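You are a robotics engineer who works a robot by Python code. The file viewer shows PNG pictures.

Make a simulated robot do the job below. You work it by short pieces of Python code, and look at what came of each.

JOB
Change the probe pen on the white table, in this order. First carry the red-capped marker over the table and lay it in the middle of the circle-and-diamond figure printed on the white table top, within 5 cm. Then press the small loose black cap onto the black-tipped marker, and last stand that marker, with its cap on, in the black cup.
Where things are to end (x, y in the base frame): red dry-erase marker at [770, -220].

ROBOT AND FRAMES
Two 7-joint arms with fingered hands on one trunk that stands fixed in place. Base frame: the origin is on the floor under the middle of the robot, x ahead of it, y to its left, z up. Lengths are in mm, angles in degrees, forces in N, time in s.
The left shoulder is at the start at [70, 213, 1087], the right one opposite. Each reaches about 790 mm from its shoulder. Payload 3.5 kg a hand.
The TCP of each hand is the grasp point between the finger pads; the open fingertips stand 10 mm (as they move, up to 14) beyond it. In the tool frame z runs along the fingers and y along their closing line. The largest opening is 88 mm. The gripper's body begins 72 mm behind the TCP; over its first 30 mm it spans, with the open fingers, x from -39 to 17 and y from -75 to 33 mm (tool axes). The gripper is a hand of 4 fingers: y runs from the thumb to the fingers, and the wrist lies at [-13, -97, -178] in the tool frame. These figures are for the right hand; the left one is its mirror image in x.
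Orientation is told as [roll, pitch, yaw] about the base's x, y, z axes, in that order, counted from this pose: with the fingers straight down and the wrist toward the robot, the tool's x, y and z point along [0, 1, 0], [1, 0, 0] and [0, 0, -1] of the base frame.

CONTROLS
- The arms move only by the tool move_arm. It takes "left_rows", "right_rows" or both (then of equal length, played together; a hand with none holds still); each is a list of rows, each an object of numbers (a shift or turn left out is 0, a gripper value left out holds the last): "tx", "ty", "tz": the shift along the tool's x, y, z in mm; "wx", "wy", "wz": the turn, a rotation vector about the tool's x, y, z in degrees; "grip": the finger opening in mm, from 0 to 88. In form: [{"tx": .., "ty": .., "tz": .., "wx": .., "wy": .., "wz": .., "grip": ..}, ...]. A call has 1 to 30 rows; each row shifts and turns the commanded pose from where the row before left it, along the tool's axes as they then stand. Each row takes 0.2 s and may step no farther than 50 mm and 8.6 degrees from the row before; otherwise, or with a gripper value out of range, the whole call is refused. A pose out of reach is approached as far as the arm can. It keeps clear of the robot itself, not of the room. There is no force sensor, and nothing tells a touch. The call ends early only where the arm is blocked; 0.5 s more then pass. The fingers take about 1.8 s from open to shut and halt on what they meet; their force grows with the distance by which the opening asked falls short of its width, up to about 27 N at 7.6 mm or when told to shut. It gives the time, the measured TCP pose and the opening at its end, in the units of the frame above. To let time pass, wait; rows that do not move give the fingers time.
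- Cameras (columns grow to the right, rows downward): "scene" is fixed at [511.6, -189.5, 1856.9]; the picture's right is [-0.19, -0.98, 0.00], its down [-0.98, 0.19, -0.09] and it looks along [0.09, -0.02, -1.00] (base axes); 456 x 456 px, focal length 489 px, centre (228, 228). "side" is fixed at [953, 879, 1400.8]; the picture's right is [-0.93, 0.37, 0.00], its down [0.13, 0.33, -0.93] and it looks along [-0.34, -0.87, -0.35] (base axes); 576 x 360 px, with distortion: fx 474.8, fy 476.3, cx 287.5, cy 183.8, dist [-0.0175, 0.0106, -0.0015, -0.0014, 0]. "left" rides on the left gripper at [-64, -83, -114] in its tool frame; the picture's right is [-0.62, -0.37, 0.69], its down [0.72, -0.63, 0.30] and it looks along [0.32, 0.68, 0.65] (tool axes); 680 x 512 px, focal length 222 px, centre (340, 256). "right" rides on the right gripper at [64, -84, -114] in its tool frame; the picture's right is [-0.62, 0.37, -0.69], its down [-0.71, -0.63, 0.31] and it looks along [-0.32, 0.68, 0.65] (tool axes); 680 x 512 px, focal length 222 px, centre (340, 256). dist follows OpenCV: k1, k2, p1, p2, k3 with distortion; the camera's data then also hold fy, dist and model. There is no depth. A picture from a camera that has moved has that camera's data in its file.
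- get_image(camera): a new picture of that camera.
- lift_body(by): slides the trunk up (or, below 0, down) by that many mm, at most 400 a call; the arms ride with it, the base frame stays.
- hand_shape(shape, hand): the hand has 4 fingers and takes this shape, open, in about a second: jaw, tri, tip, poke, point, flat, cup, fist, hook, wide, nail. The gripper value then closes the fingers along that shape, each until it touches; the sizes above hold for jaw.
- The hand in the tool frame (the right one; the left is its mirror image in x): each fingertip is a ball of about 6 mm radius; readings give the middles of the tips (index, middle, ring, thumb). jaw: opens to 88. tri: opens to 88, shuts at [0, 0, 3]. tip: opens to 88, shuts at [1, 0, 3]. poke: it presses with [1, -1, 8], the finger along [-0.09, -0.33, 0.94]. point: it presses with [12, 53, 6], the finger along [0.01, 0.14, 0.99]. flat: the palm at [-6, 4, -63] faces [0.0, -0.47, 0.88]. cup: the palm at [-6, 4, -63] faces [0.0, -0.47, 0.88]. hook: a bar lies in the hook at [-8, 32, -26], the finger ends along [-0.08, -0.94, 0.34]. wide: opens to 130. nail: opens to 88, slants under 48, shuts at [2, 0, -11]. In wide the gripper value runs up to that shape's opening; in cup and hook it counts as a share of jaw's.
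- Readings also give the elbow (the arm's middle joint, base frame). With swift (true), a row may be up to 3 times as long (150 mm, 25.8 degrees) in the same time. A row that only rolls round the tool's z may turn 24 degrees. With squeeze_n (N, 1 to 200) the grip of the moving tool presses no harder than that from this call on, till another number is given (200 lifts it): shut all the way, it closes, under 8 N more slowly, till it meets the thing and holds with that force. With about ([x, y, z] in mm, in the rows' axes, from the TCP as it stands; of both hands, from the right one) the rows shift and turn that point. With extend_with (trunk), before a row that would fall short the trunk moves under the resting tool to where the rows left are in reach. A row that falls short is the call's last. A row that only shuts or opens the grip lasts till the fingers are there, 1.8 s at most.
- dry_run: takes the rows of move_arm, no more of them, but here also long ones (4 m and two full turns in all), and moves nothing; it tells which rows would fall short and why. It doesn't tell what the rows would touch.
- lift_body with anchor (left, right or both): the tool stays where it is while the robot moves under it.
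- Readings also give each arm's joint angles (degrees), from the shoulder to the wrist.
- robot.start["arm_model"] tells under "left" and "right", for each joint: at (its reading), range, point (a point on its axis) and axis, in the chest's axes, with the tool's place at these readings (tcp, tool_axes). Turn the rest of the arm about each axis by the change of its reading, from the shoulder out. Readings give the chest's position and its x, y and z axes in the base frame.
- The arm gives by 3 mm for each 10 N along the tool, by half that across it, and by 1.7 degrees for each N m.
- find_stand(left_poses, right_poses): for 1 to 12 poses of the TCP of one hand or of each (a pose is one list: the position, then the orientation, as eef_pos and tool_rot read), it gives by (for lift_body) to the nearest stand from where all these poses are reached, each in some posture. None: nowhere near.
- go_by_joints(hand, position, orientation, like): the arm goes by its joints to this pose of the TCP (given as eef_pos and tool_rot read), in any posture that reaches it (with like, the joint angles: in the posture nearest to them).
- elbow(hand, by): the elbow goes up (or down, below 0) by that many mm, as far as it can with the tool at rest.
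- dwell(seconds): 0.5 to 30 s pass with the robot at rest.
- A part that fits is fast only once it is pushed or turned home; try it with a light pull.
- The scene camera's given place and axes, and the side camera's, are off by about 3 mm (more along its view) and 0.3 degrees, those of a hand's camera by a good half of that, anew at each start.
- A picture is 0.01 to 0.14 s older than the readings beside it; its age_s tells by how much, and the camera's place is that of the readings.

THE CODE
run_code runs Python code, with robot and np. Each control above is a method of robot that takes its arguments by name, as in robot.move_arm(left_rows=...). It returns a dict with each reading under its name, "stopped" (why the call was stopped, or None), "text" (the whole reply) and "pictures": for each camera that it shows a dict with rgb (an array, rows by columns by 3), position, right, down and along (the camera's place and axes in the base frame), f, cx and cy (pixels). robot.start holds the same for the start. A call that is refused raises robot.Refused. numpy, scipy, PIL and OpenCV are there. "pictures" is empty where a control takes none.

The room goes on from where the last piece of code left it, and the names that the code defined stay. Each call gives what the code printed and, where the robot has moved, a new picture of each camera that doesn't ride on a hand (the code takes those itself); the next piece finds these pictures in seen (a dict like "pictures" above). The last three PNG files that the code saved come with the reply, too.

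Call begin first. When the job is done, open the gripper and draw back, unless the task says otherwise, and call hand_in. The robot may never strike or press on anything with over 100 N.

Request:
begin()

```text
The code runs in /workdir/runs/start0.
time: 0.0
left_eef_pos: [481.8, 68.6, 1168.5]
left_tool_rot: [0.0, 0.0, -0.1]
left_opening: 87.7
left_shape: jaw
left_fingertips: [[-5.6, 48.8, 1.8], [8.7, 49.9, 2.8], [22.7, 50.5, 0.0], [-0.3, -49.8, 0.7]]
left_joint angles: [159.8, 12.7, 58.5, 92.1, 65.4, -31.0, -12.8]
left_elbow: [184.8, 256.6, 1359.1]
right_eef_pos: [377.1, -419.4, 1120.9]
right_tool_rot: [0.1, 0.1, -0.1]
right_opening: 87.5
right_shape: jaw
right_fingertips: [[5.0, 48.6, 2.3], [-9.6, 49.9, 3.3], [-23.3, 50.6, -0.2], [-0.3, -49.6, 1.4]]
right_joint angles: [163.6, -6.5, -74.1, 110.1, -66.2, -30.1, -14.9]
right_elbow: [163.9, -205.9, 1370.9]
trunk travel left (down, up): [-650.0, 190.0]
chest position: [3.1, -0.4, 1086.7]
chest axes: [[1.0, -0.0004, -0.0022], [0.0004, 1.0, 0.0007], [0.0022, -0.0007, 1.0]]
at 0 s; pictures: scene, side
```

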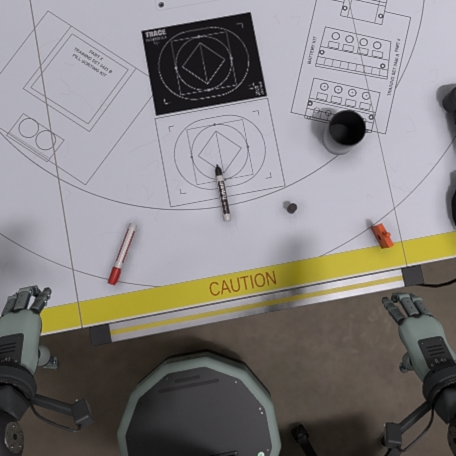

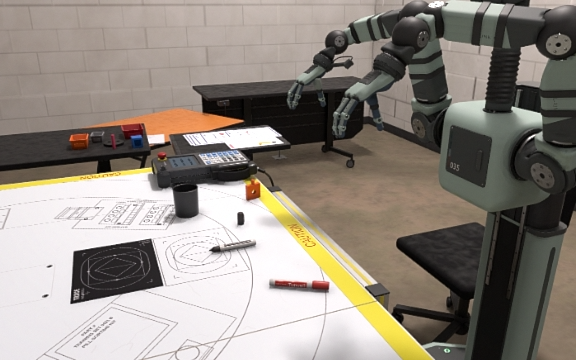

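```python
from PIL import Image
import cv2, json
s=robot.start
for k,v in s.items():
    if k!='pictures': print(k, v)
for k,p in s['pictures'].items():
    print(k,{a:b for a,b in p.items() if a!='rgb'})
def save(im,name,sc=1,box=None):
    if box is not None: im=im[box[1]:box[3],box[0]:box[2]]
    im=cv2.resize(im,None,fx=sc,fy=sc,interpolation=cv2.INTER_CUBIC)
    Image.fromarray(im).save(name)
save(s['pictures']['scene']['rgb'],'a.png',3,(80,0,420,300))
save(s['pictures']['side']['rgb'],'b.png',4,(60,160,360,320))
```

```text
stopped None
text time: 0.0
left_eef_pos: [481.8, 68.6, 1168.5]
left_tool_rot: [0.0, 0.0, -0.1]
left_opening: 87.7
left_shape: jaw
left_fingertips: [[-5.6, 48.8, 1.8], [8.7, 49.9, 2.8], [22.7, 50.5, 0.0], [-0.3, -49.8, 0.7]]
left_joint angles: [159.8, 12.7, 58.5, 92.1, 65.4, -31.0, -12.8]
left_elbow: [184.8, 256.6, 1359.1]
right_eef_pos: [377.1, -419.4, 1120.9]
right_tool_rot: [0.1, 0.1, -0.1]
right_opening: 87.5
right_shape: jaw
right_fingertips: [[5.0, 48.6, 2.3], [-9.6, 49.9, 3.3], [-23.3, 50.6, -0.2], [-0.3, -49.6, 1.4]]
right_joint angles: [163.6, -6.5, -74.1, 110.1, -66.2, -30.1, -14.9]
right_elbow: [163.9, -205.9, 1370.9]
trunk travel left (down, up): [-650.0, 190.0]
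chest position: [3.1, -0.4, 1086.7]
chest axes: [[1.0, -0.0004, -0.0022], [0.0004, 1.0, 0.0007], [0.0022, -0.0007, 1.0]]
time 0.0
left_eef_pos [481.8, 68.6, 1168.5]
left_tool_rot [0.0, 0.0, -0.1]
left_opening 87.7
left_shape jaw
left_fingertips [[-5.6, 48.8, 1.8], [8.7, 49.9, 2.8], [22.7, 50.5, 0.0], [-0.3, -49.8, 0.7]]
left_joint angles [159.8, 12.7, 58.5, 92.1, 65.4, -31.0, -12.8]
left_elbow [184.8, 256.6, 1359.1]
right_eef_pos [377.1, -419.4, 1120.9]
right_tool_rot [0.1, 0.1, -0.1]
right_opening 87.5
right_shape jaw
right_fingertips [[5.0, 48.6, 2.3], [-9.6, 49.9, 3.3], [-23.3, 50.6, -0.2], [-0.3, -49.6, 1.4]]
right_joint angles [163.6, -6.5, -74.1, 110.1, -66.2, -30.1, -14.9]
right_elbow [163.9, -205.9, 1370.9]
trunk travel left (down, up) [-650.0, 190.0]
chest position [3.1, -0.4, 1086.7]
chest axes [[1.0, -0.0004, -0.0022], [0.0004, 1.0, 0.0007], [0.0022, -0.0007, 1.0]]
arm_model {'left': {'at': [159.82, 12.69, 58.52, 92.09, 65.38, -30.98, -12.76], 'range': [[-66.0, 170.0], [-23.0, 147.0], [-147.0, 147.0], [2.0, 144.0], [-84.0, 84.0], [-115.0, 115.0], [-172.0, 172.0]], 'point': [[67.6, 146.2, 0.2], [67.6, 213.7, 0.2], [97.2, 233.2, 81.3], [182.4, 254.7, 270.5], [312.8, 74.1, 289.0], [379.2, 82.3, 261.6], [412.5, 82.3, 217.8]], 'axis': [[0.0, -1.0, 0.0007], [-0.9393, 0.0003, 0.343], [-0.3346, -0.2204, -0.9162], [0.7617, 0.5092, -0.4006], [0.3546, 0.1899, 0.9155], [0.1757, -0.9753, 0.1342], [-0.6048, 0.0007, 0.7964]], 'slides': [False, False, False, False, False, False, False], 'tcp': [476.8, 69.6, 84.1], 'tool_axes': [[0.0002, 1.0, -0.0007], [1.0, -0.0002, 0.0038], [0.0038, -0.0007, -1.0]]}, 'right': {'at': [163.55, -6.48, -74.12, 110.06, -66.2, -30.11, -14.86], 'range': [[-66.0, 170.0], [-23.0, 147.0], [-147.0, 147.0], [2.0, 144.0], [-84.0, 84.0], [-115.0, 115.0],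 [-172.0, 172.0]], 'point': [[67.6, -144.6, 0.4], [67.6, -212.1, 0.5], [92.3, -202.0, 84.9], [158.5, -206.2, 282.6], [208.7, -420.2, 242.2], [274.5, -429.6, 213.6], [307.7, -429.6, 169.7]], 'axis': [[0.0, -1.0, 0.0007], [0.9597, -0.0002, -0.281], [0.2792, 0.1135, 0.9535], [0.9144, 0.2716, -0.3001], [-0.3628, 0.2211, -0.9053], [-0.2048, -0.9666, -0.154], [0.6045, -0.0011, -0.7966]], 'slides': [False, False, False, False, False, False, False], 'tcp': [372.0, -417.2, 36.0], 'tool_axes': [[0.0006, 1.0, -0.001], [1.0, -0.0006, 0.0034], [0.0034, -0.001, -1.0]]}}
scene {'position': array([ 511.6, -189.5, 1856.9]), 'right': array([-0.1873, -0.9823,  0.    ]), 'down': array([-0.9783,  0.1865, -0.09  ]), 'along': array([ 0.0884, -0.0169, -0.9959]), 'f': 489.2, 'cx': 228.0, 'cy': 228.0, 'age_s': 0.034}
right {'position': array([ 293. , -354.1, 1235.3]), 'right': array([ 0.3687, -0.6199,  0.6927]), 'down': array([-0.6313, -0.714 , -0.3029]), 'along': array([ 0.6823, -0.3256, -0.6546]), 'f': 221.8, 'cx': 340.0, 'cy': 256.0, 'age_s': 0.045}
left {'position': array([ 399.5,    2.6, 1283.9]), 'right': array([-0.3709, -0.6187, -0.6926]), 'down': array([-0.6287,  0.7162, -0.3031]), 'along': array([ 0.6835,  0.323 , -0.6546]), 'f': 221.8, 'cx': 340.0, 'cy': 256.0, 'age_s': 0.043}
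side {'position': array([ 953. ,  879. , 1400.8]), 'right': array([-0.9298,  0.3682,  0.    ]), 'down': array([ 0.1307,  0.33  , -0.9349]), 'along': array([-0.3442, -0.8692, -0.3549]), 'f': 474.8, 'cx': 287.5, 'cy': 183.8, 'fy': 476.3, 'dist': array([-0.0175,  0.0106, -0.0015, -0.0014,  0.    ]), 'model': 'radial', 'age_s': 0.05}
at 0 s; pictures: a.png, b.png
```

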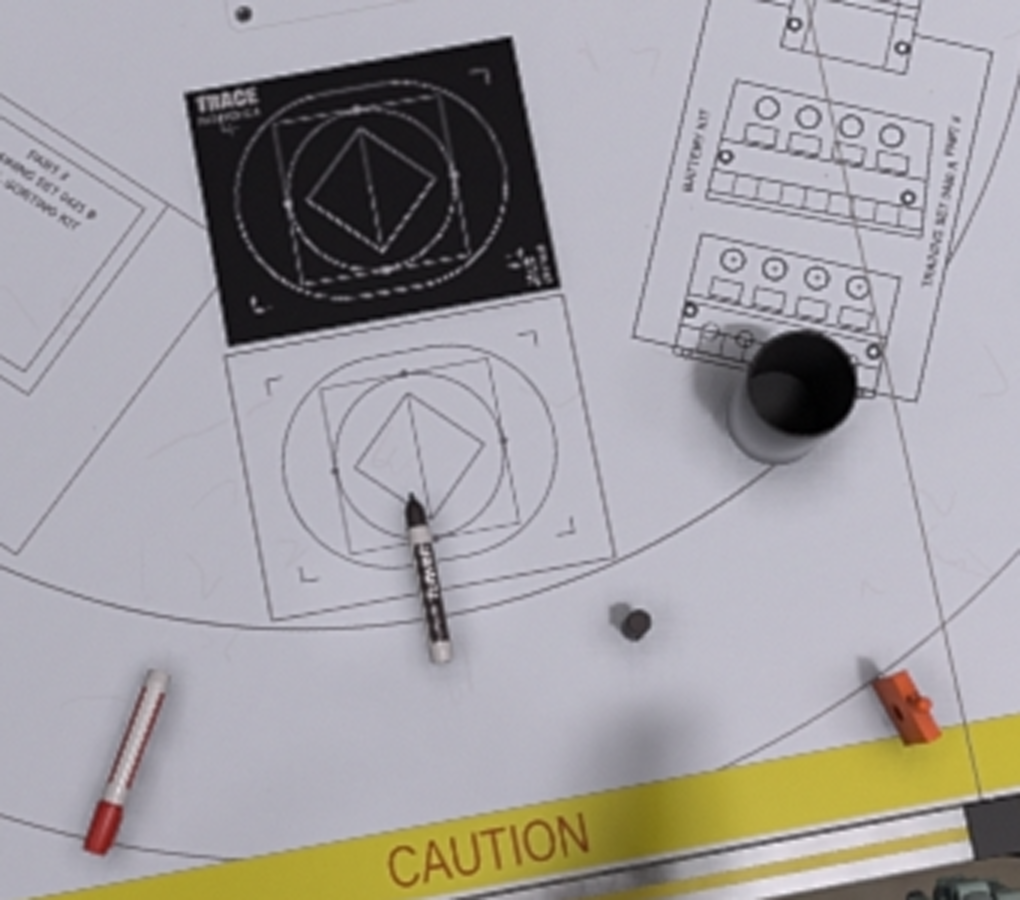

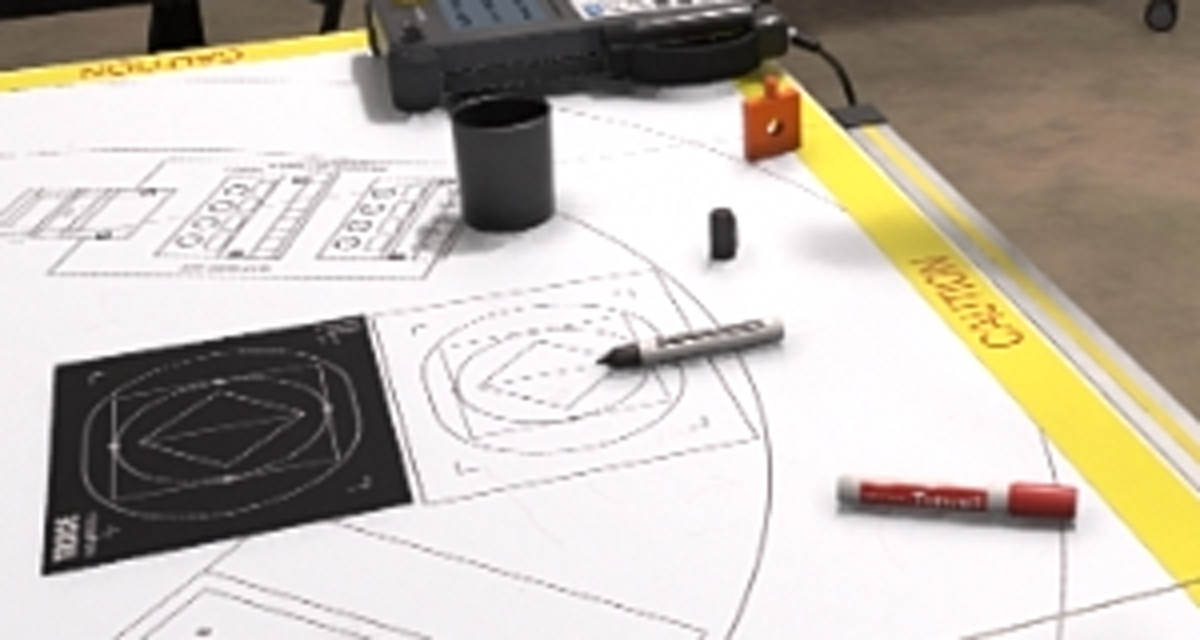

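```python
from scipy.spatial.transform import Rotation as Rot
def ray(p,u,v):
    if 'dist' in p:
        K=np.array([[p['f'],0,p['cx']],[0,p['fy'],p['cy']],[0,0,1]])
        x,y=cv2.undistortPoints(np.array([[[u,v]]],float),K,np.array(p['dist']))[0,0]
    else:
        x,y=(u-p['cx'])/p['f'],(v-p['cy'])/p['f']
    d=np.array(p['along'])+x*np.array(p['right'])+y*np.array(p['down'])
    return np.array(p['position'],float),d/np.linalg.norm(d)
def onz(p,u,v,z):
    o,d=ray(p,u,v); return o+d*(z-o[2])/d[2]
def tri(*obs):
    A=np.zeros((3,3));b=np.zeros(3);rs=[]
    for p,u,v in obs:
        o,d=ray(p,u,v);M=np.eye(3)-np.outer(d,d);A+=M;b+=M@o;rs.append((o,M))
    x=np.linalg.solve(A,b)
    return x,[round(float(np.linalg.norm(M@(x-o))),1) for o,M in rs]
def proj(p,X):
    X=np.array(X,float)-p['position']
    c=np.array([X@p['right'],X@p['down'],X@p['along']])
    if 'dist' in p:
        K=np.array([[p['f'],0,p['cx']],[0,p['fy'],p['cy']],[0,0,1]])
        return cv2.projectPoints(c[None],np.zeros(3),np.zeros(3),K,np.array(p['dist']))[0][0,0]
    return np.array([p['cx']+p['f']*c[0]/c[2],p['cy']+p['f']*c[1]/c[2]])
np.set_printoptions(precision=1,suppress=True)
P0=s['pictures']; sc=P0['scene']; sd=P0['side']
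A=lambda u,v:(sc,80+(u+.5)/3-.5,(v+.5)/3-.5)
B=lambda u,v:(sd,60+(u+.5)/4-.5,160+(v+.5)/4-.5)
for n,a,b in [('blk TL',(185,92),(43,575)),('blk TR',(512,37),(56,364)),('blk BR',(561,287),(364,314)),('blk BL',(229,346),(414,503)),
 ('wh BL',(273,620),(759,437)),('wh BR',(616,556),(655,269)),('tip',(412,493),(596,362)),('blk end',(442,661),(783,327)),('red end',(159,671),(838,491)),('red cap',(95,853),(1077,503)),('cap top',(637,624),(722,212)),('cup top',(802,382),(502,110)),
 ('dia L',(355,467),(567,408)),('dia R',(485,443),(540,341)),('dia T',(409,393),(479,385))]:
    print(n,*tri(A(*a),B(*b)))
save(P0['left']['rgb'],'a.png',1.5);save(P0['right']['rgb'],'b.png',1.5)
```

```text
blk TL [1075.5  -98.6  798.9] [5.4, 5.4]
blk TR [1073.  -347.9  799.3] [4.2, 4.2]
blk BR [ 876.7 -346.4  799.1] [3.8, 3.8]
blk BL [878.3 -96.6 798.2] [4.5, 4.5]
wh BL [672.1 -92.2 798.2] [3.7, 3.7]
wh BR [ 671.7 -346.8  796.1] [3.8, 3.8]
tip [ 744.7 -209.2  804.8] [2.8, 2.8]
blk end [ 619.  -207.2  806.7] [3.5, 3.5]
red end [650.7  -6.  805.9] [2.8, 2.8]
red cap [531.3  60.2 808.8] [2.5, 2.5]
cap top [ 617.9 -347.1  831.9] [1.8, 1.8]
cup top [ 751.6 -481.5  882.7] [4.1, 4.1]
dia L [ 772.8 -171.7  797.1] [3.4, 3.4]
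dia R [ 771.6 -268.6  796.2] [4.5, 4.5]
dia T [ 819.5 -220.9  797.5] [3.7, 3.7]
at 0 s; pictures: a.png, b.png
```

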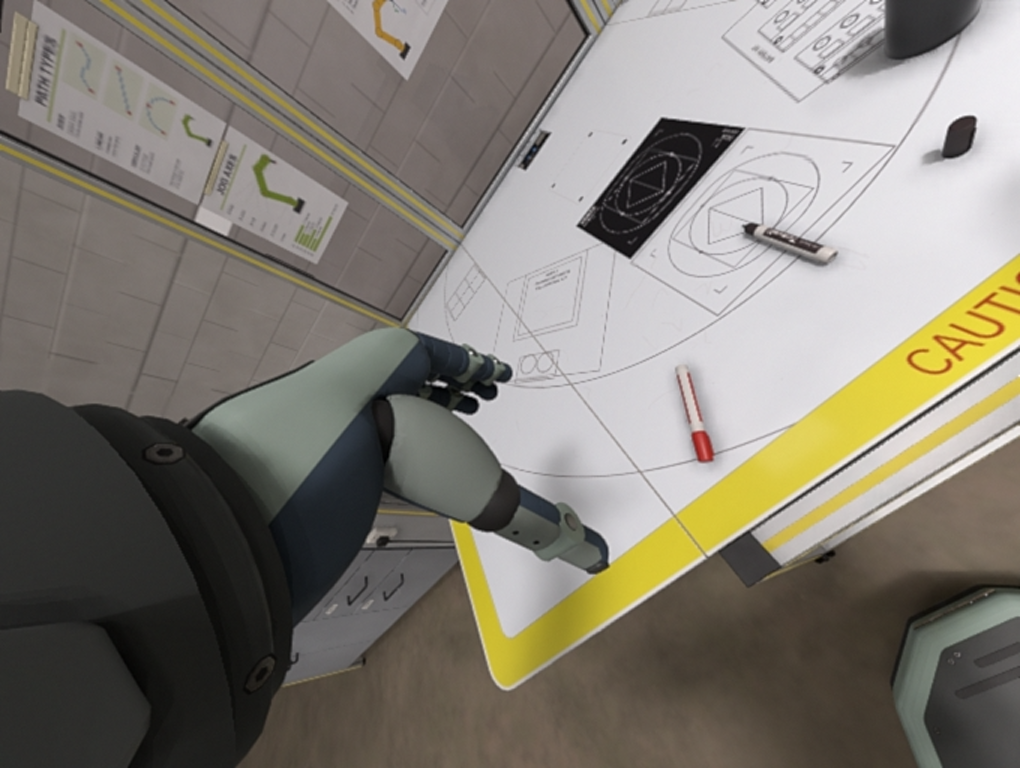

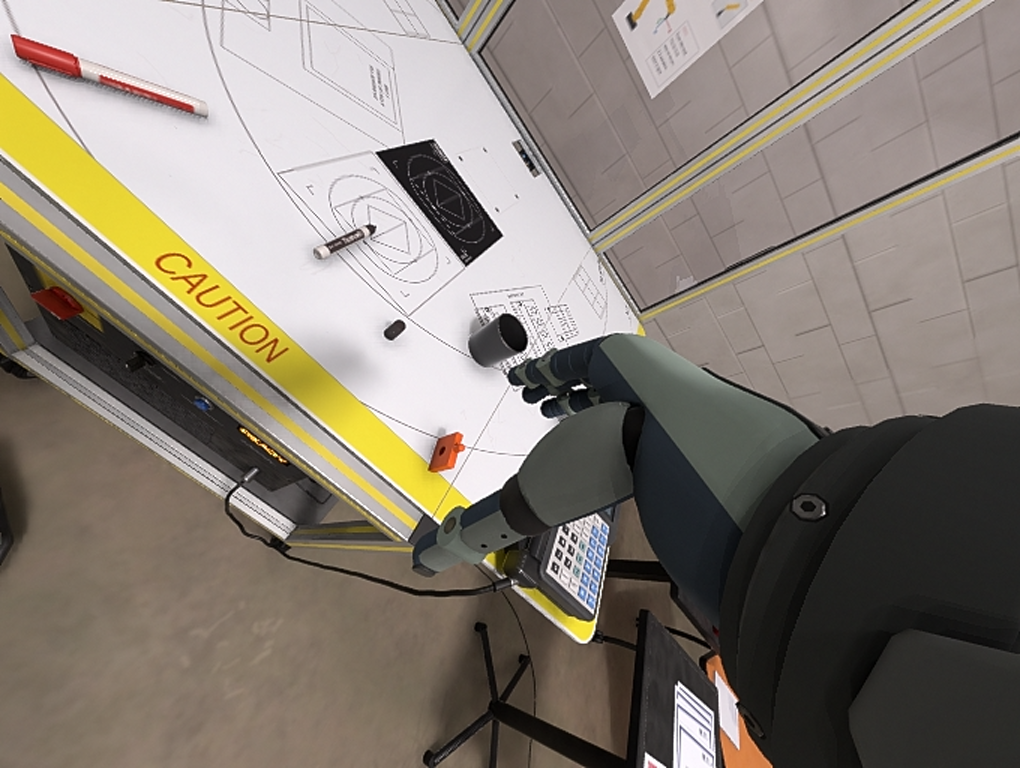

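```python
from scipy.optimize import least_squares
R0=np.array([[0,1,0],[1,0,0],[0,0,-1.]]).T
def RM(rpy): return Rot.from_euler('xyz',rpy,degrees=True).as_matrix()@R0
def RPY(R): return Rot.from_matrix(R@R0.T).as_euler('xyz',degrees=True)
last=dict(s)
def upd(r):
    global last
    for k,v in r.items():
        if k not in('pictures',): last[k]=v
    if r.get('stopped'): print('STOPPED',r['stopped'])
    return r
def pose(h): return np.array(last[h+'_eef_pos'],float),RM(last[h+'_tool_rot'])
def show(h=None):
    for hh in ([h] if h else ['left','right']):
        print(hh,last[hh+'_eef_pos'],last[hh+'_tool_rot'],'open',last[hh+'_opening'],'q',last[hh+'_joint angles'],'elb',last[hh+'_elbow'],'t',last['time'])
def mkrows(p0,Ra,p1,Rb,step=30,ang=6,n=None,grip=None):
    rv=Rot.from_matrix(Ra.T@Rb).as_rotvec()
    if n is None: n=int(max(1,np.ceil(np.linalg.norm(p1-p0)/step),np.ceil(np.degrees(np.linalg.norm(rv))/ang)))
    rows=[];R=Ra.copy();dR=Rot.from_rotvec(rv/n).as_matrix();w=np.degrees(rv/n)
    for i in range(n):
        t=R.T@((p1-p0)/n)
        row=dict(tx=float(t[0]),ty=float(t[1]),tz=float(t[2]),wx=float(w[0]),wy=float(w[1]),wz=float(w[2]))
        if grip is not None: row['grip']=float(grip)
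        rows.append(row);R=R@dR
    return rows
def go(h,p=None,R=None,step=30,ang=6,grip=None,dry=False,quiet=False,**kw):
    p0,Ra=pose(h)
    p1=p0 if p is None else np.array(p,float)
    Rb=Ra if R is None else (RM(R) if np.shape(R)==(3,) else np.array(R))
    rows=mkrows(p0,Ra,p1,Rb,step,ang,grip=grip)
    if dry:
        if len(rows)>30: rows=mkrows(p0,Ra,p1,Rb,n=30)
        r=robot.dry_run(**{h+'_rows':rows}); print(r['text']); return r
    for i in range(0,len(rows),30):
        r=upd(robot.move_arm(**{h+'_rows':rows[i:i+30]},**kw))
        if r.get('stopped'): break
    pn,Rn=pose(h)
    if not quiet:
        show(h);print('  err',pn-p1,round(float(np.degrees(Rot.from_matrix(Rn.T@Rb).magnitude())),1))
    return r
def img(c):
    r=robot.get_image(camera=c); return r['pictures'][c]
AM=s['arm_model']
def fk(h,q,pts=False):
    m=AM[h];R=np.eye(3);t=np.zeros(3);P=[]
    for i in range(7):
        a=np.array(m['axis'][i]);a=a/np.linalg.norm(a);c=np.array(m['point'][i])
        P.append(R@c+t)
        Ri=Rot.from_rotvec(a*np.radians(q[i]-m['at'][i])).as_matrix()
        t=t+R@(c-Ri@c);R=R@Ri
    p=R@np.array(m['tcp'])+t;Rt=R@np.array(m['tool_axes']).T
    return (p,Rt,np.array(P)) if pts else (p,Rt)
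def ik(h,p,R,cz,q0=None,tries=1,seed=0):
    m=AM[h];lo,hi=np.array(m['range']).T;rng=np.random.default_rng(seed)
    pc=np.array(p,float)-np.array([3.1,-0.4,cz]);out=[]
    for k in range(tries):
        qi=np.array(q0 if q0 is not None else m['at'],float) if k==0 else rng.uniform(lo+5,hi-5)
        qi=np.clip(qi,lo+2.1,hi-2.1)
        def f(q):
            a,b=fk(h,q)
            return np.r_[a-pc,200*Rot.from_matrix(b.T@R).as_rotvec(),0.01*(q-qi)]
        r=least_squares(f,qi,bounds=(lo+2,hi-2),max_nfev=60)
        out.append((round(float(np.linalg.norm(r.fun[:6])),1),r.x))
    out.sort(key=lambda x:x[0]);return out
for pit in (0,-8,-15):
  for yaw in (0,30,-30):
    R=RM([0,pit,yaw]);
    print(pit,yaw,R[:,2],[ik('right',[778,-220,810],R,cz)[0][0] for cz in (1087,1000,940,880)])
print(robot.find_stand(right_poses=[[778,-220,810,0,-10,0],[590,27,810,0,-10,60]])['text'])
```

```text
0 0 [ 0.  0. -1.] [21.2, 14.3, 15.3, 20.5]
0 30 [ 0.  0. -1.] [37.4, 30.5, 31.2, 36.0]
0 -30 [ 0.  0. -1.] [26.4, 19.5, 20.4, 25.4]
-8 0 [ 0.1  0.  -1. ] [5.1, 0.0, 0.0, 1.7]
-8 30 [ 0.1  0.1 -1. ] [25.7, 17.2, 17.0, 21.1]
-8 -30 [ 0.1 -0.1 -1. ] [13.7, 5.2, 5.2, 9.7]
-15 0 [ 0.3  0.  -1. ] [0.0, 0.0, 0.0, 0.0]
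-15 30 [ 0.2  0.1 -1. ] [17.1, 6.8, 5.7, 9.0]
-15 -30 [ 0.2 -0.1 -1. ] [4.1, 0.0, 0.0, 0.0]
by: None
at 0 s; pictures: scene, side
```

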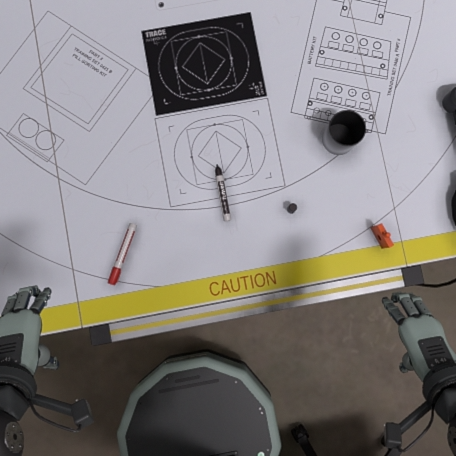

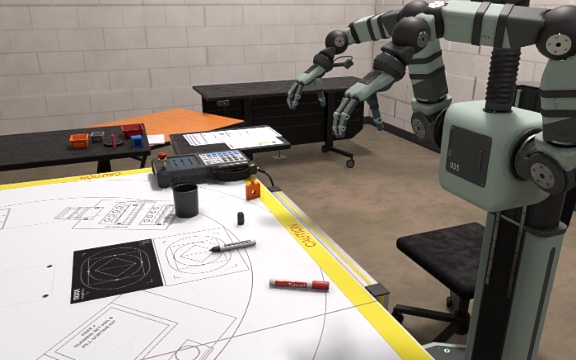

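```python
def fs(**k):
    r=robot.find_stand(**k); return r['text'].split('\n')[0]
for ps in ([778,-220,810,0,-10,0],[778,-220,810,0,-15,0],[778,-220,810,0,-20,0],[760,-220,810,0,-10,0],[590,27,810,0,-10,61],[590,27,810,0,0,61],[590,27,810,10,0,61],[660,-208,810,0,0,90],[660,-208,810,0,0,-90],[618,-347,820,0,0,0]):
    R=RM(ps[3:]);
    print(ps,fs(right_poses=[ps]),[ (ik('right',ps[:3],R,cz,tries=4)[0][0]) for cz in (1087,1000,940)], ik('right',ps[:3],R,1000,tries=4)[0][1])
for ps in ([590,27,810,0,0,61],[590,27,810,0,0,-119],[650,-208,810,0,0,-90],[650,-208,810,0,-10,-90],[618,-347,820,0,-20,-45]):
    R=RM(ps[3:]);
    print('L',ps,fs(left_poses=[ps]),[ (ik('left',ps[:3],R,cz,tries=4)[0][0]) for cz in (1087,1000,940)], ik('left',ps[:3],R,1000,tries=4)[0][1])
```

```text
[778, -220, 810, 0, -10, 0] by: None [1.3, 0.0, 0.0] [100.2  -1.4 -24.1  27.6 -19.9 -22.1  23.8]
[778, -220, 810, 0, -15, 0] by: None [0.0, 0.0, 0.0] [103.6  -6.2 -31.6  39.8 -21.   -8.4  28.4]
[778, -220, 810, 0, -20, 0] by: -100.0 [0.0, 0.0, 0.0] [105.4  -9.  -32.3  48.1 -18.2   1.6  28. ]
[760, -220, 810, 0, -10, 0] by: None [0.0, 0.0, 0.0] [106.1  -6.7 -31.9  42.9 -24.4 -12.3  28.4]
[590, 27, 810, 0, -10, 61] by: -100.0 [0.0, 0.0, 0.0] [122.4 -21.  -16.4  73.7 -54.3   0.1 -18. ]
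[590, 27, 810, 0, 0, 61] by: -100.0 [0.0, 0.0, 0.0] [122.5 -21.  -12.5  67.  -48.5 -14.7 -13.9]
[590, 27, 810, 10, 0, 61] by: -100.0 [0.0, 0.0, 0.0] [114.3 -14.7 -12.2  52.7 -57.  -23.4  -4. ]
[660, -208, 810, 0, 0, 90] by: None [17.6, 12.0, 13.3] [  84.2    5.4 -142.6   11.2    0.    97.6   81.9]
[660, -208, 810, 0, 0, -90] by: None [1.4, 0.0, 0.0] [100.  -18.2 -33.2  27.5   4.1 -81.2  95.2]
[618, -347, 820, 0, 0, 0] by: -100.0 [0.0, 0.0, 0.0] [123.   -3.1 -43.5  80.8 -43.2  -2.8   9.4]
L [590, 27, 810, 0, 0, 61] by: 0.0 [0.0, 18.9, 22.7] [112.5 -21.   45.1  49.4  82.  -19.4  32.3]
L [590, 27, 810, 0, 0, -119] by: None [2.5, 0.0, 0.0] [  98.9   -2.9   36.2   25.5   -2.   -87.2 -103.9]
L [650, -208, 810, 0, 0, -90] by: None [69.4, 62.8, 62.8] [ 96.8 -21.   40.8  22.3   0.8 -48.8 -71.8]
L [650, -208, 810, 0, -10, -90] by: None [59.9, 51.4, 50.6] [ 91.8 -21.   46.3  16.   -0.6 -50.4 -74.9]
L [618, -347, 820, 0, -20, -45] by: None [70.2, 62.2, 61.8] [ 80.9 -21.   95.9  42.6  21.1  19.4 -93.6]
at 0 s; pictures: scene, side
```

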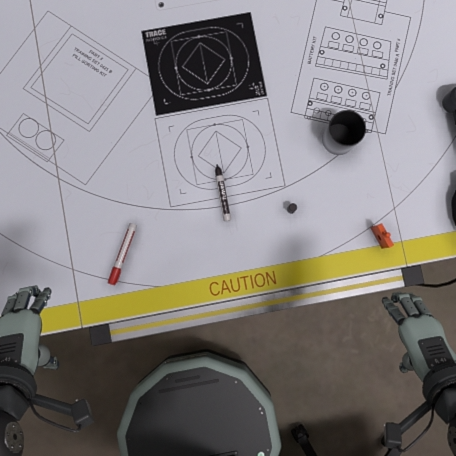

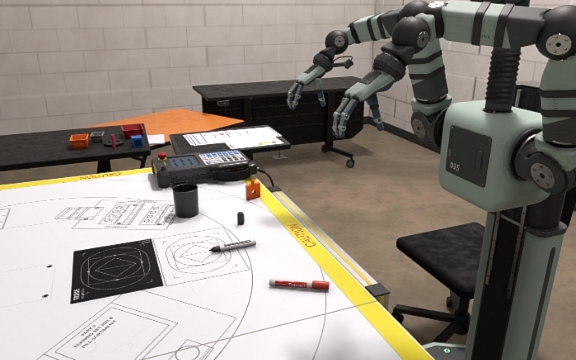

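```python
upd(robot.lift_body(by=-90)); show(); print(last['chest position'])
go('right',[600,-400,930],[0,0,0])
V=[img('right')]
p=V[-1];print({a:b for a,b in p.items() if a!='rgb'})
save(p['rgb'],'a.png',1.5)
def crop(p,X,name,half=50,sc=8):
    u,v=proj(p,X);h,w=p['rgb'].shape[:2]
    x0=int(np.clip(u-half,0,w-2*half));y0=int(np.clip(v-half,0,h-2*half))
    save(p['rgb'],name,sc,(x0,y0,x0+2*half,y0+2*half));print(name,'origin',x0,y0,'scale',sc)
    return lambda a,b:(p,x0+(a+.5)/sc-.5,y0+(b+.5)/sc-.5)
c1=crop(p,[618,-347,818],'b.png',40,10)
```

```text
left [481.8, 68.2, 1078.9] [0.1, 0.1, -0.1] open 87.7 q [159.8, 12.6, 58.6, 92.0, 65.5, -31.0, -12.9] elb [188.3, 254.7, 1270.8] t 1.7
right [375.6, -418.9, 1030.7] [0.1, 0.1, 0.0] open 87.5 q [163.5, -6.5, -74.2, 110.0, -66.3, -30.1, -14.7] elb [165.5, -207.5, 1281.4] t 1.7
[1.8, -0.8, 996.7]
right [601.8, -399.5, 929.8] [0.2, 0.1, -0.1] open 87.5 q [135.6, 4.3, -47.7, 74.3, -49.9, -18.9, 7.8] elb [289.8, -256.0, 1192.6] t 4.6
  err [ 1.8  0.5 -0.2] 0.2
{'position': array([ 518. , -335.1, 1044.2]), 'right': array([ 0.4, -0.6,  0.7]), 'down': array([-0.6, -0.7, -0.3]), 'along': array([ 0.7, -0.3, -0.7]), 'f': 221.8, 'cx': 340.0, 'cy': 256.0, 'age_s': 0.042}
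b.png origin 187 230 scale 10
at 5 s; pictures: scene, side, a.png, b.png
```

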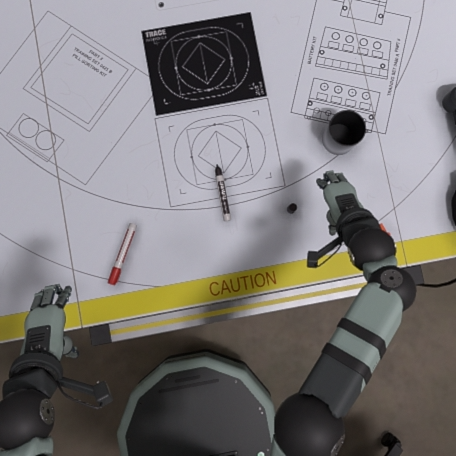

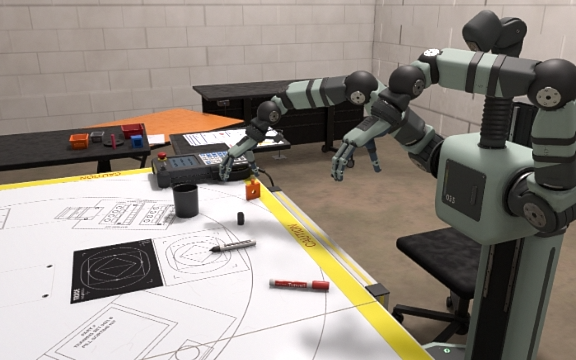

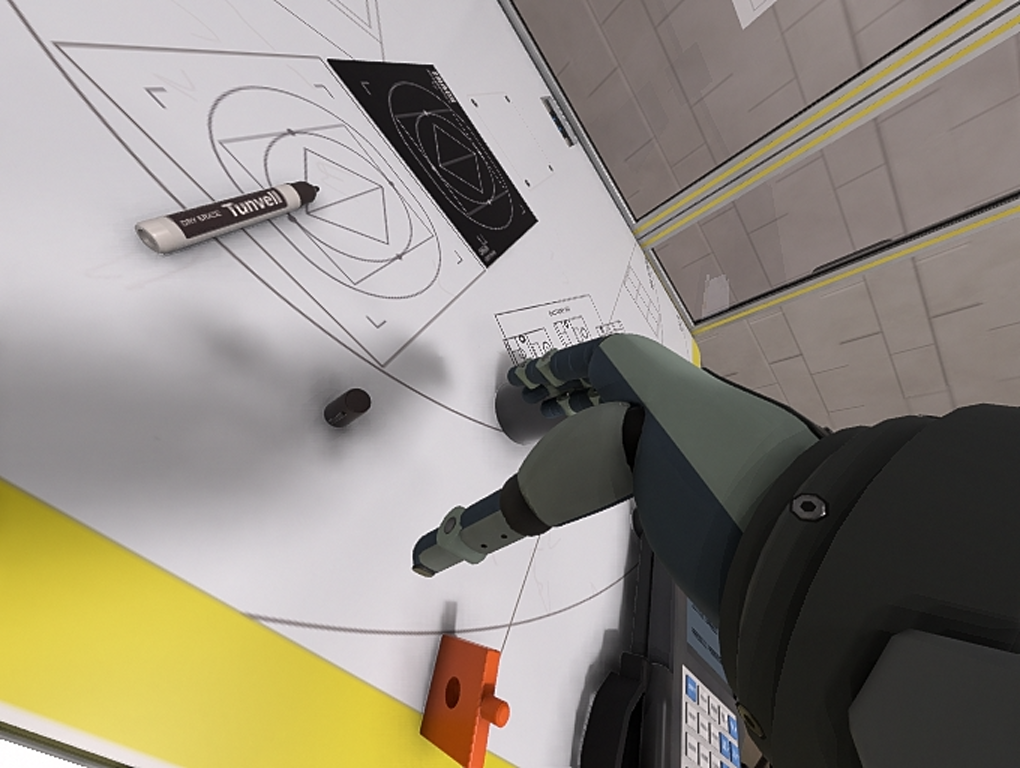

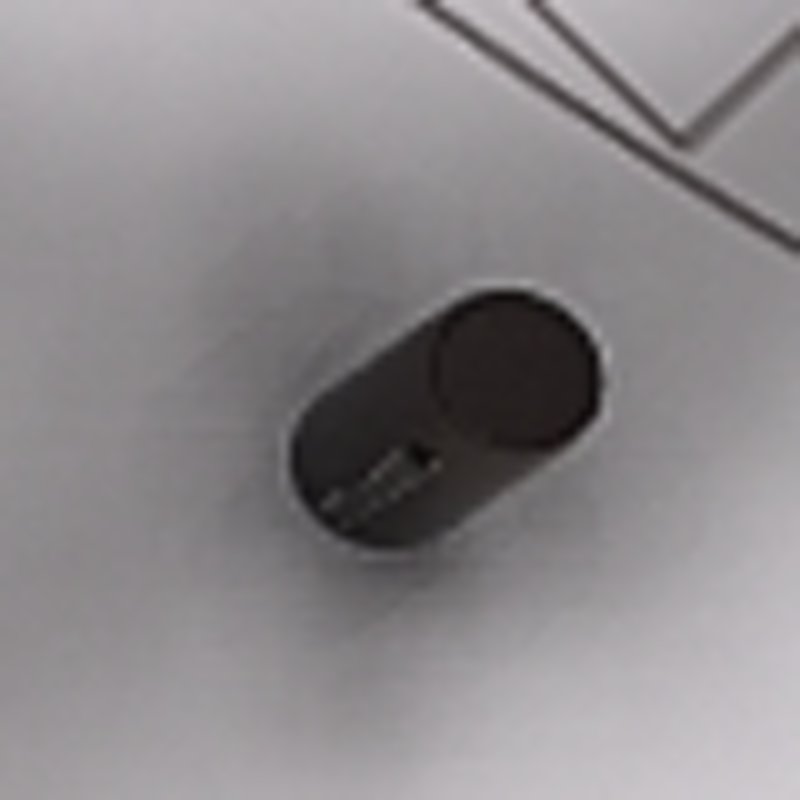

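```python
for n,(u,v) in dict(e1=(42,336),e2=(455,256),e3=(110,322),e4=(400,267)).items(): print(n,onz(sc,u,v,799))
go('left',[400,300,1050],[0,0,0])
go('right',[600,-230,930],[0,0,20]); V.append(img('right'))
go('right',[590,27,900],[0,0,61],dry=True)
save(V[-1]['rgb'],'a.png',1.5)
```

```text
e1 [452.9 224.8 799. ]
e2 [ 454.  -677.8  799. ]
e3 [454.8  77.7 799. ]
e4 [ 453.1 -555.9  799. ]
left [405.3, 279.8, 1053.0] [0.0, 0.1, -0.1] open 87.7 q [171.1, 53.6, 56.6, 115.3, 83.0, -23.7, -34.4] elb [116.3, 436.5, 1187.3] t 7.5
  err [  5.3 -20.2   3. ] 0.1
right [598.8, -232.1, 928.5] [-0.3, 0.2, 20.1] open 87.5 q [138.4, -12.3, -40.8, 83.7, -56.2, -13.5, 3.7] elb [282.1, -166.6, 1201.1] t 9.9
  err [-1.2 -2.1 -1.5] 0.4
every row is in reach
right fingertips at the last pose, as now bent (base frame): [[610.0, 74.0, 899.0], [623.0, 68.0, 898.0], [635.0, 61.0, 901.0], [566.0, -15.0, 900.0]]
at 10 s; pictures: scene, side, a.png
```

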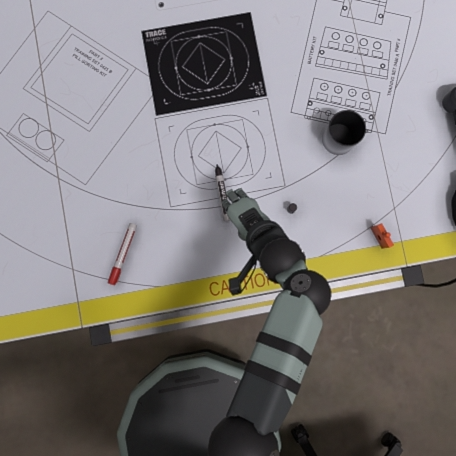

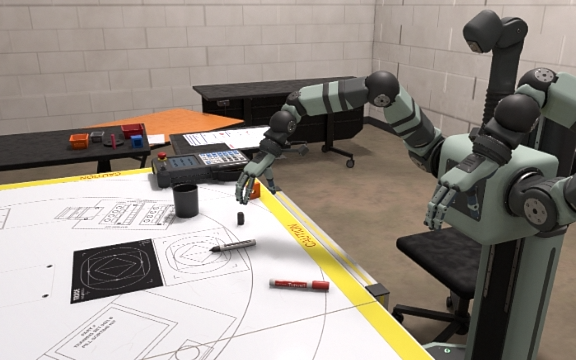

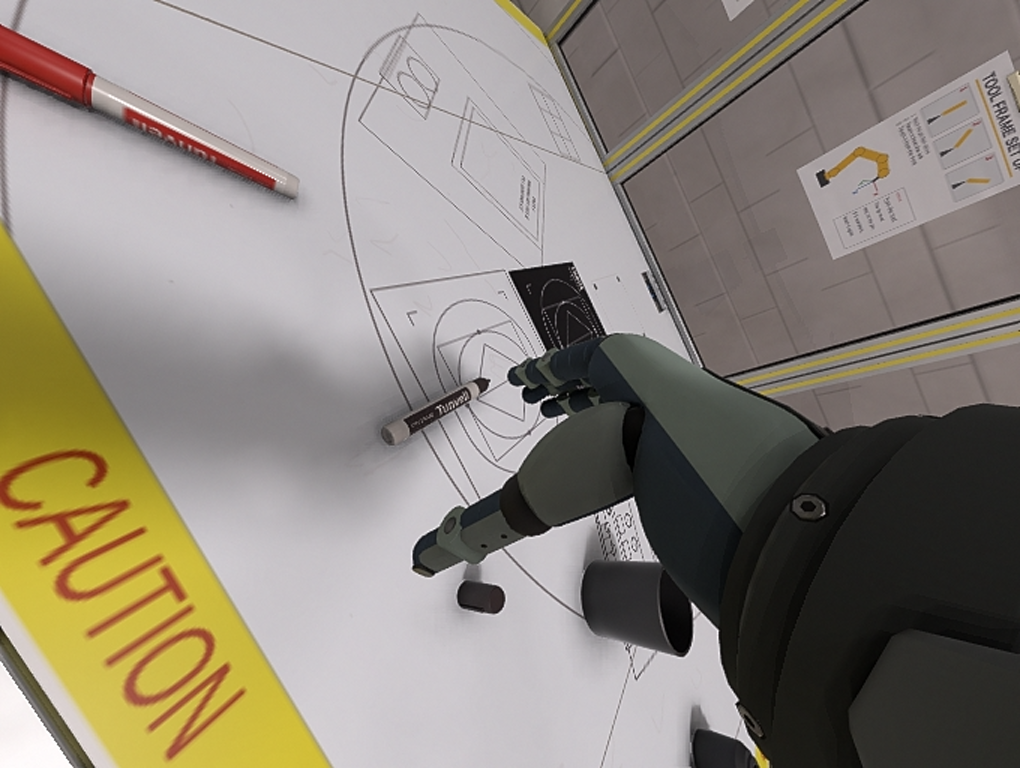

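```python
def snap(c):
    upd(robot.dwell(seconds=0.5)); p=img(c); 
    if c in('left','right'): p['tcp'],p['R']=pose(c)
    return p
V[-1]=snap('right')
go('right',[600,-90,920],[0,0,45]); V.append(snap('right'))
go('right',[590,27,900],[0,0,61],grip=50); V.append(snap('right'))
save(V[1]['rgb'],'a.png',2,(0,0,480,420))
save(V[2]['rgb'],'b.png',2,(0,92,480,512))
save(V[3]['rgb'],'c.png',2,(0,92,480,512))
```

```text
right [600.0, -88.8, 920.5] [0.2, -0.2, 45.2] open 87.5 q [137.8, -13.8, -22.1, 75.4, -55.3, -19.7, -5.3] elb [286.3, -153.4, 1193.9] t 11.9
  err [0.  1.2 0.5] 0.3
right [592.0, 27.1, 900.1] [-0.1, -0.1, 60.7] open 48.4 q [133.1, -14.8, -2.9, 65.8, -45.8, -28.3, -12.7] elb [298.8, -141.2, 1168.5] t 13.7
  err [2.  0.1 0.1] 0.3
at 14 s; pictures: scene, side, a.png, b.png, c.png
```

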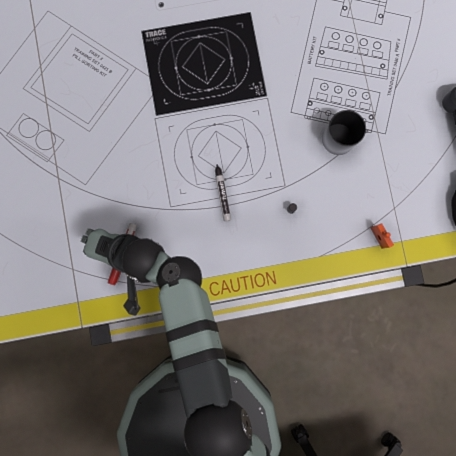

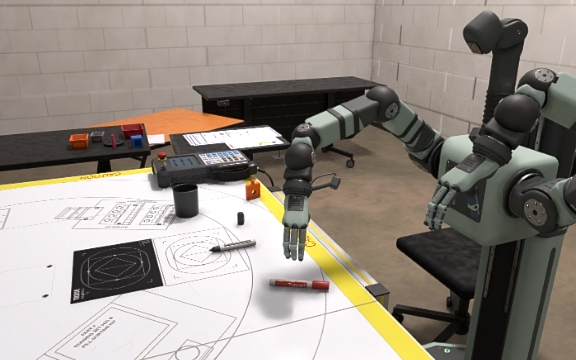

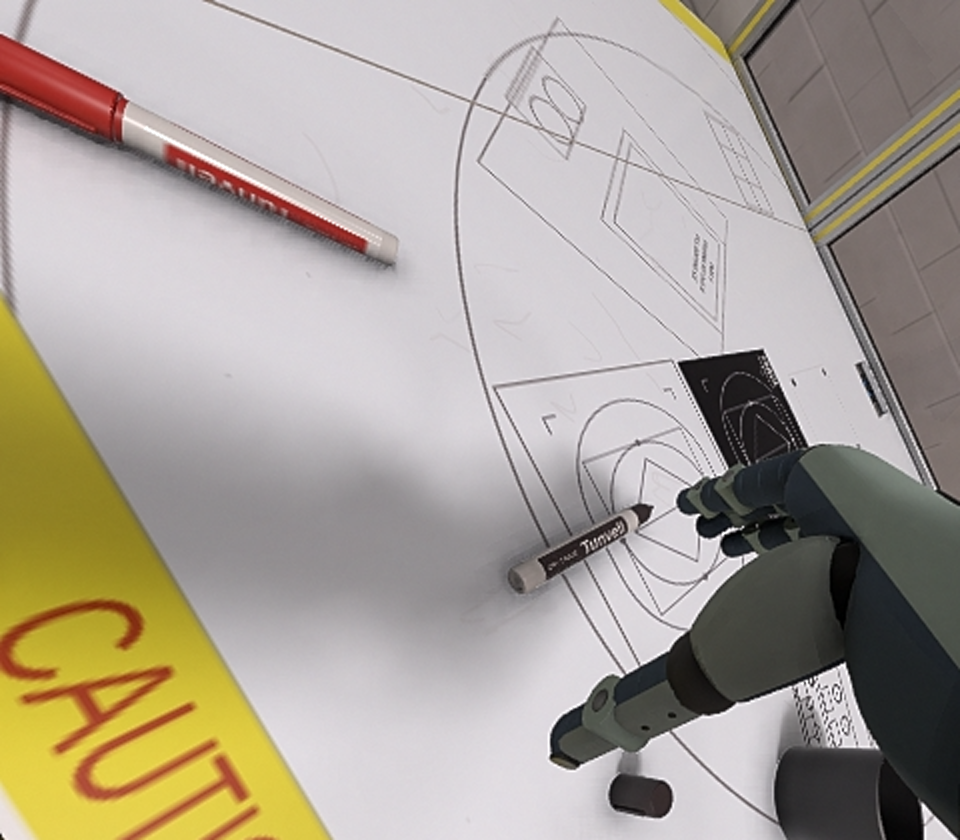

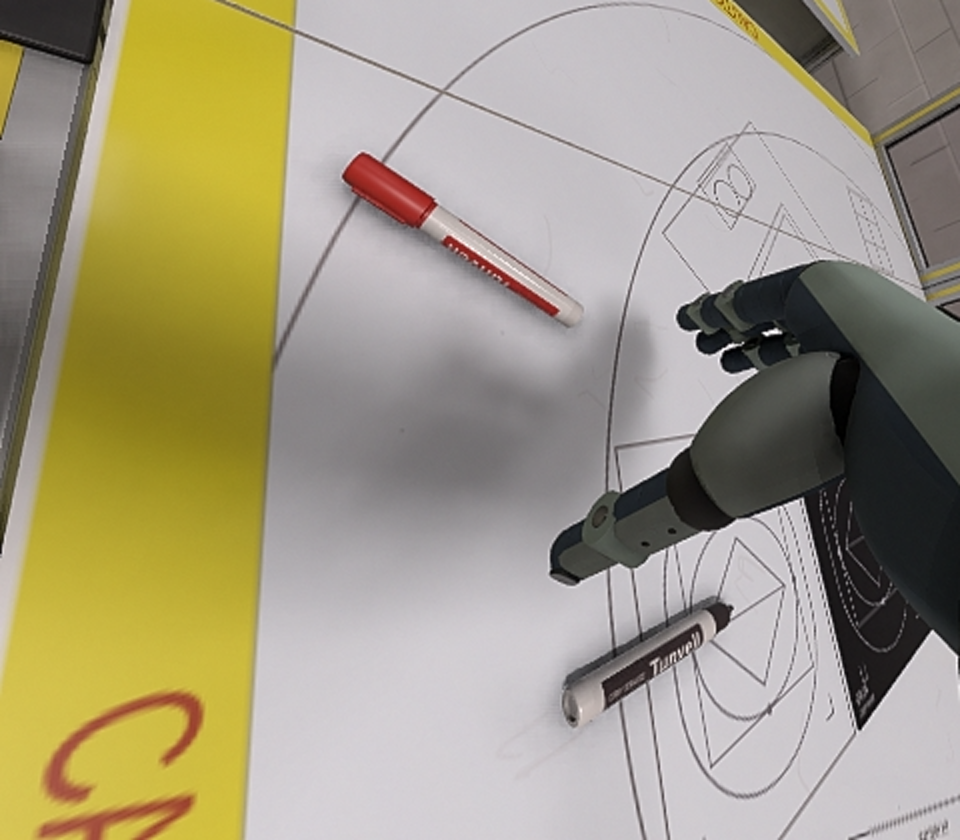

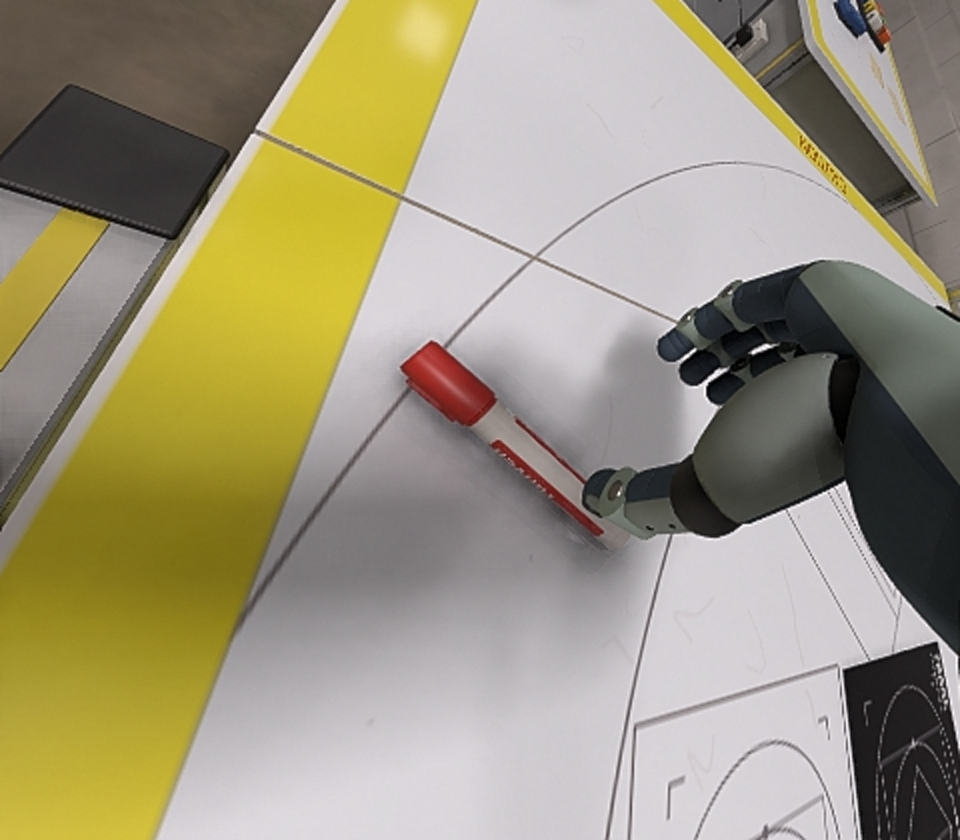

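```python
def projN(p,X):
    X=np.asarray(X,float).reshape(-1,3)-p['position']
    c=np.c_[X@p['right'],X@p['down'],X@p['along']]
    x,y=c[:,0]/c[:,2],c[:,1]/c[:,2]
    if 'dist' in p:
        k1,k2,p1,p2,k3=p['dist'];r2=x*x+y*y;g=1+k1*r2+k2*r2**2+k3*r2**3
        x,y=x*g+2*p1*x*y+p2*(r2+2*x*x),y*g+p1*(r2+2*y*y)+2*p2*x*y
    out=np.c_[p['cx']+p['f']*x,p['cy']+p.get('fy',p['f'])*y];out[c[:,2]<=0]=-1e4
    return out
def ortho(p,c,half,res=0.5,z=800):
    n=int(2*half/res)+1;g=(np.arange(n)-(n-1)/2)*res
    X=np.stack([c[0]-g[:,None]+0*g[None],c[1]-g[None]+0*g[:,None],np.full((n,n),z)],-1)
    uv=projN(p,X).reshape(n,n,2).astype(np.float32)
    return cv2.remap(p['rgb'],uv[...,0],uv[...,1],cv2.INTER_CUBIC)
a=lambda i,u,v,oy,k=2:(V[i],(u+.5)/k-.5,oy+(v+.5)/k-.5)
obs={'whBL':[a(0,54,44,0,1.5),a(1,495,387,0),a(2,616,447,92),a(3,636,725,92),A(273,620),B(759,437)],
 'blkBL':[a(0,328,59,0,1.5),a(1,679,362,0),a(3,845,670,92),A(229,346),B(414,503)],
 'diaL':[a(0,306,147,0,1.5),a(1,647,460,0),a(2,736,538,92),A(355,467),B(567,408)],
 'diaR':[a(0,388,243,0,1.5),a(1,698,561,0),a(2,765,684,92),A(485,443),B(540,341)],
 'diaT':[a(0,383,188,0,1.5),a(2,784,586,92),A(409,393),B(479,385)],
 'blkBR':[a(0,487,268,0,1.5),a(2,860,729,92),A(561,287),B(364,314)],
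 'x1':[a(2,443,93,92),a(3,537,258,92)],'x2':[a(2,294,32,92),a(3,402,197,92)],'x3':[a(1,470,98,0),a(2,670,185,92)]}
for k,o in obs.items():
    oo=[x for x in o if x[0] is not sc and x[0] is not sd]
    print(k,*tri(*oo), [onz(*x,800)[:2] for x in o])
ims=[ortho(p,(620,-80),190,0.8) for p in (V[1],V[2],V[3],sc)]
Image.fromarray(np.vstack([np.hstack(ims[:2]),np.hstack(ims[2:])])).save('a.png')
```

```text
whBL [675.9 -94.5 796.7] [0.2, 1.0, 0.7, 0.7] [array([673.5, -97.6]), array([674.6, -96.2]), array([673.3, -93.9]), array([672.3, -93.5]), array([675.3, -93.6]), array([669.8, -87.3])]
blkBL [881.6 -99.  799.2] [0.9, 0.4, 1.2] [array([882. , -98.8]), array([881.2, -99.3]), array([877.8, -98.3]), array([882.2, -97.8]), array([874.6, -90.4])]
diaL [ 775.6 -174.7  797.7] [1.1, 1.2, 1.1] [array([ 774.6, -175.1]), array([ 772.8, -176.1]), array([ 771.5, -173.2]), array([ 775.4, -172.7]), array([ 770.8, -164.4])]
diaR [ 775.3 -270.1  797.5] [0.3, 0.4, 0.3] [array([ 773.1, -270.5]), array([ 772.5, -269.7]), array([ 772., -268.]), array([ 775.1, -269.7]), array([ 769. , -258.1])]
diaT [ 824.7 -223.1  795.3] [0.3, 0.3] [array([ 819.5, -225.1]), array([ 817.8, -220.7]), array([ 822.4, -221.8]), array([ 816.9, -213.5])]
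blkBR [ 880.7 -348.3  798. ] [0.6, 0.6] [array([ 876.6, -348.2]), array([ 878.6, -346.8]), array([ 880.3, -347.4]), array([ 873.6, -341. ])]
x1 [580.7 135.3 797.9] [0.5, 0.5] [array([579.4, 133. ]), array([580.3, 134.1])]
x2 [509.7 136.7 796.3] [0.1, 0.1] [array([509.5, 133.1]), array([509.3, 134.2])]
x3 [781.5 137.9 796.8] [1.3, 1.3] [array([779.8, 135. ]), array([775.8, 133.7])]
at 14 s; pictures: a.png
```

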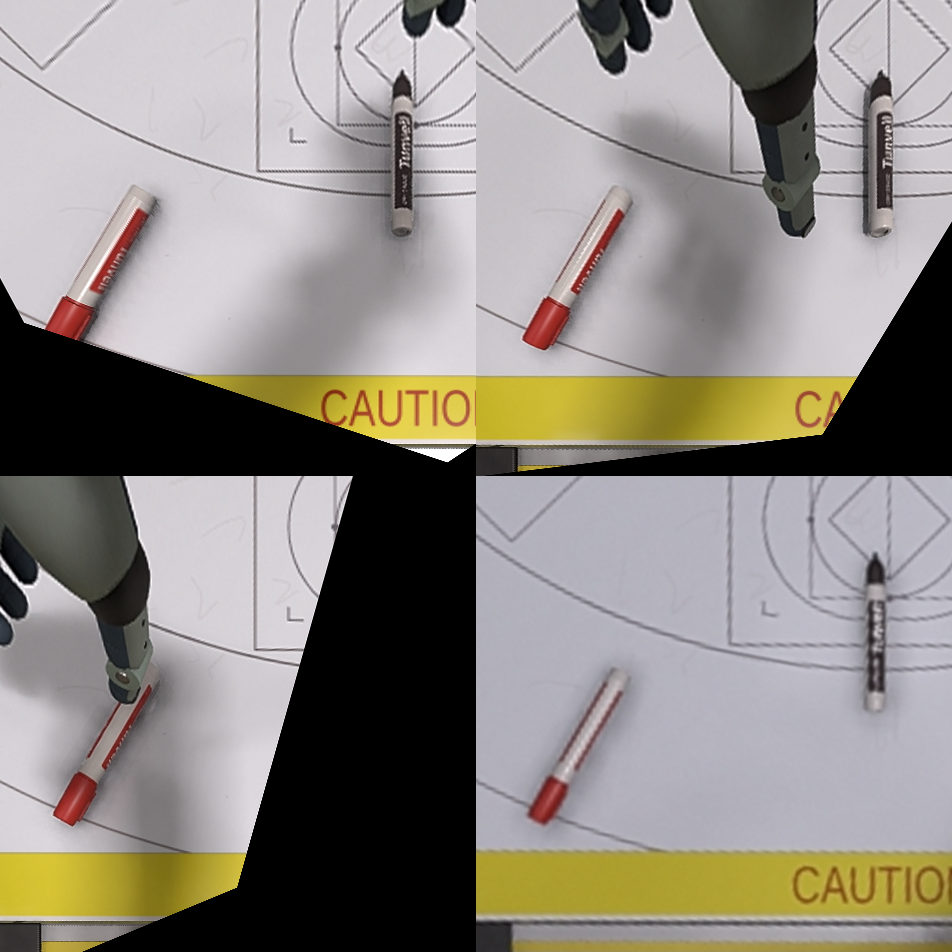

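```python
print(tri(a(2,352,165,92),a(3,416,356,92)),tri(a(2,430,217,92),a(3,483,412,92),a(1,122,118,0)),tri(a(2,578,318,92),a(3,617,536,92),a(1,395,250,0)))
for o in [a(2,352,165,92),a(3,416,356,92),a(2,578,318,92),a(3,617,536,92),a(1,395,250,0)]: print(onz(*o,808))
pr,Rr=pose('right')
print(last['right_fingertips'],[proj(V[3],pr+Rr@np.array(t))*2+.5-[0,184] for t in last['right_fingertips']])
```

```text
(array([532.2,  54.1, 813.6]), [0.1, 0.1]) (array([566.2,  38. , 809.1]), [0.5, 0.5, 0.1]) (array([651.2, -10.7, 806.4]), [1.1, 2.7, 1.7])
[533.  58. 808.]
[533.4  56.1 808. ]
[651.5 -11.3 808. ]
[646.6 -11.  808. ]
[652.1 -10.9 808. ]
[[4.8, 30.2, 4.3], [-9.4, 30.8, 3.1], [-22.8, 31.3, 0.3], [-0.3, -30.9, 2.8]] [array([673.8, 347.5]), array([698.3, 370.3]), array([723.4, 390.2]), array([611., 491.])]
at 14 s; pictures: none, as the robot has not moved
```

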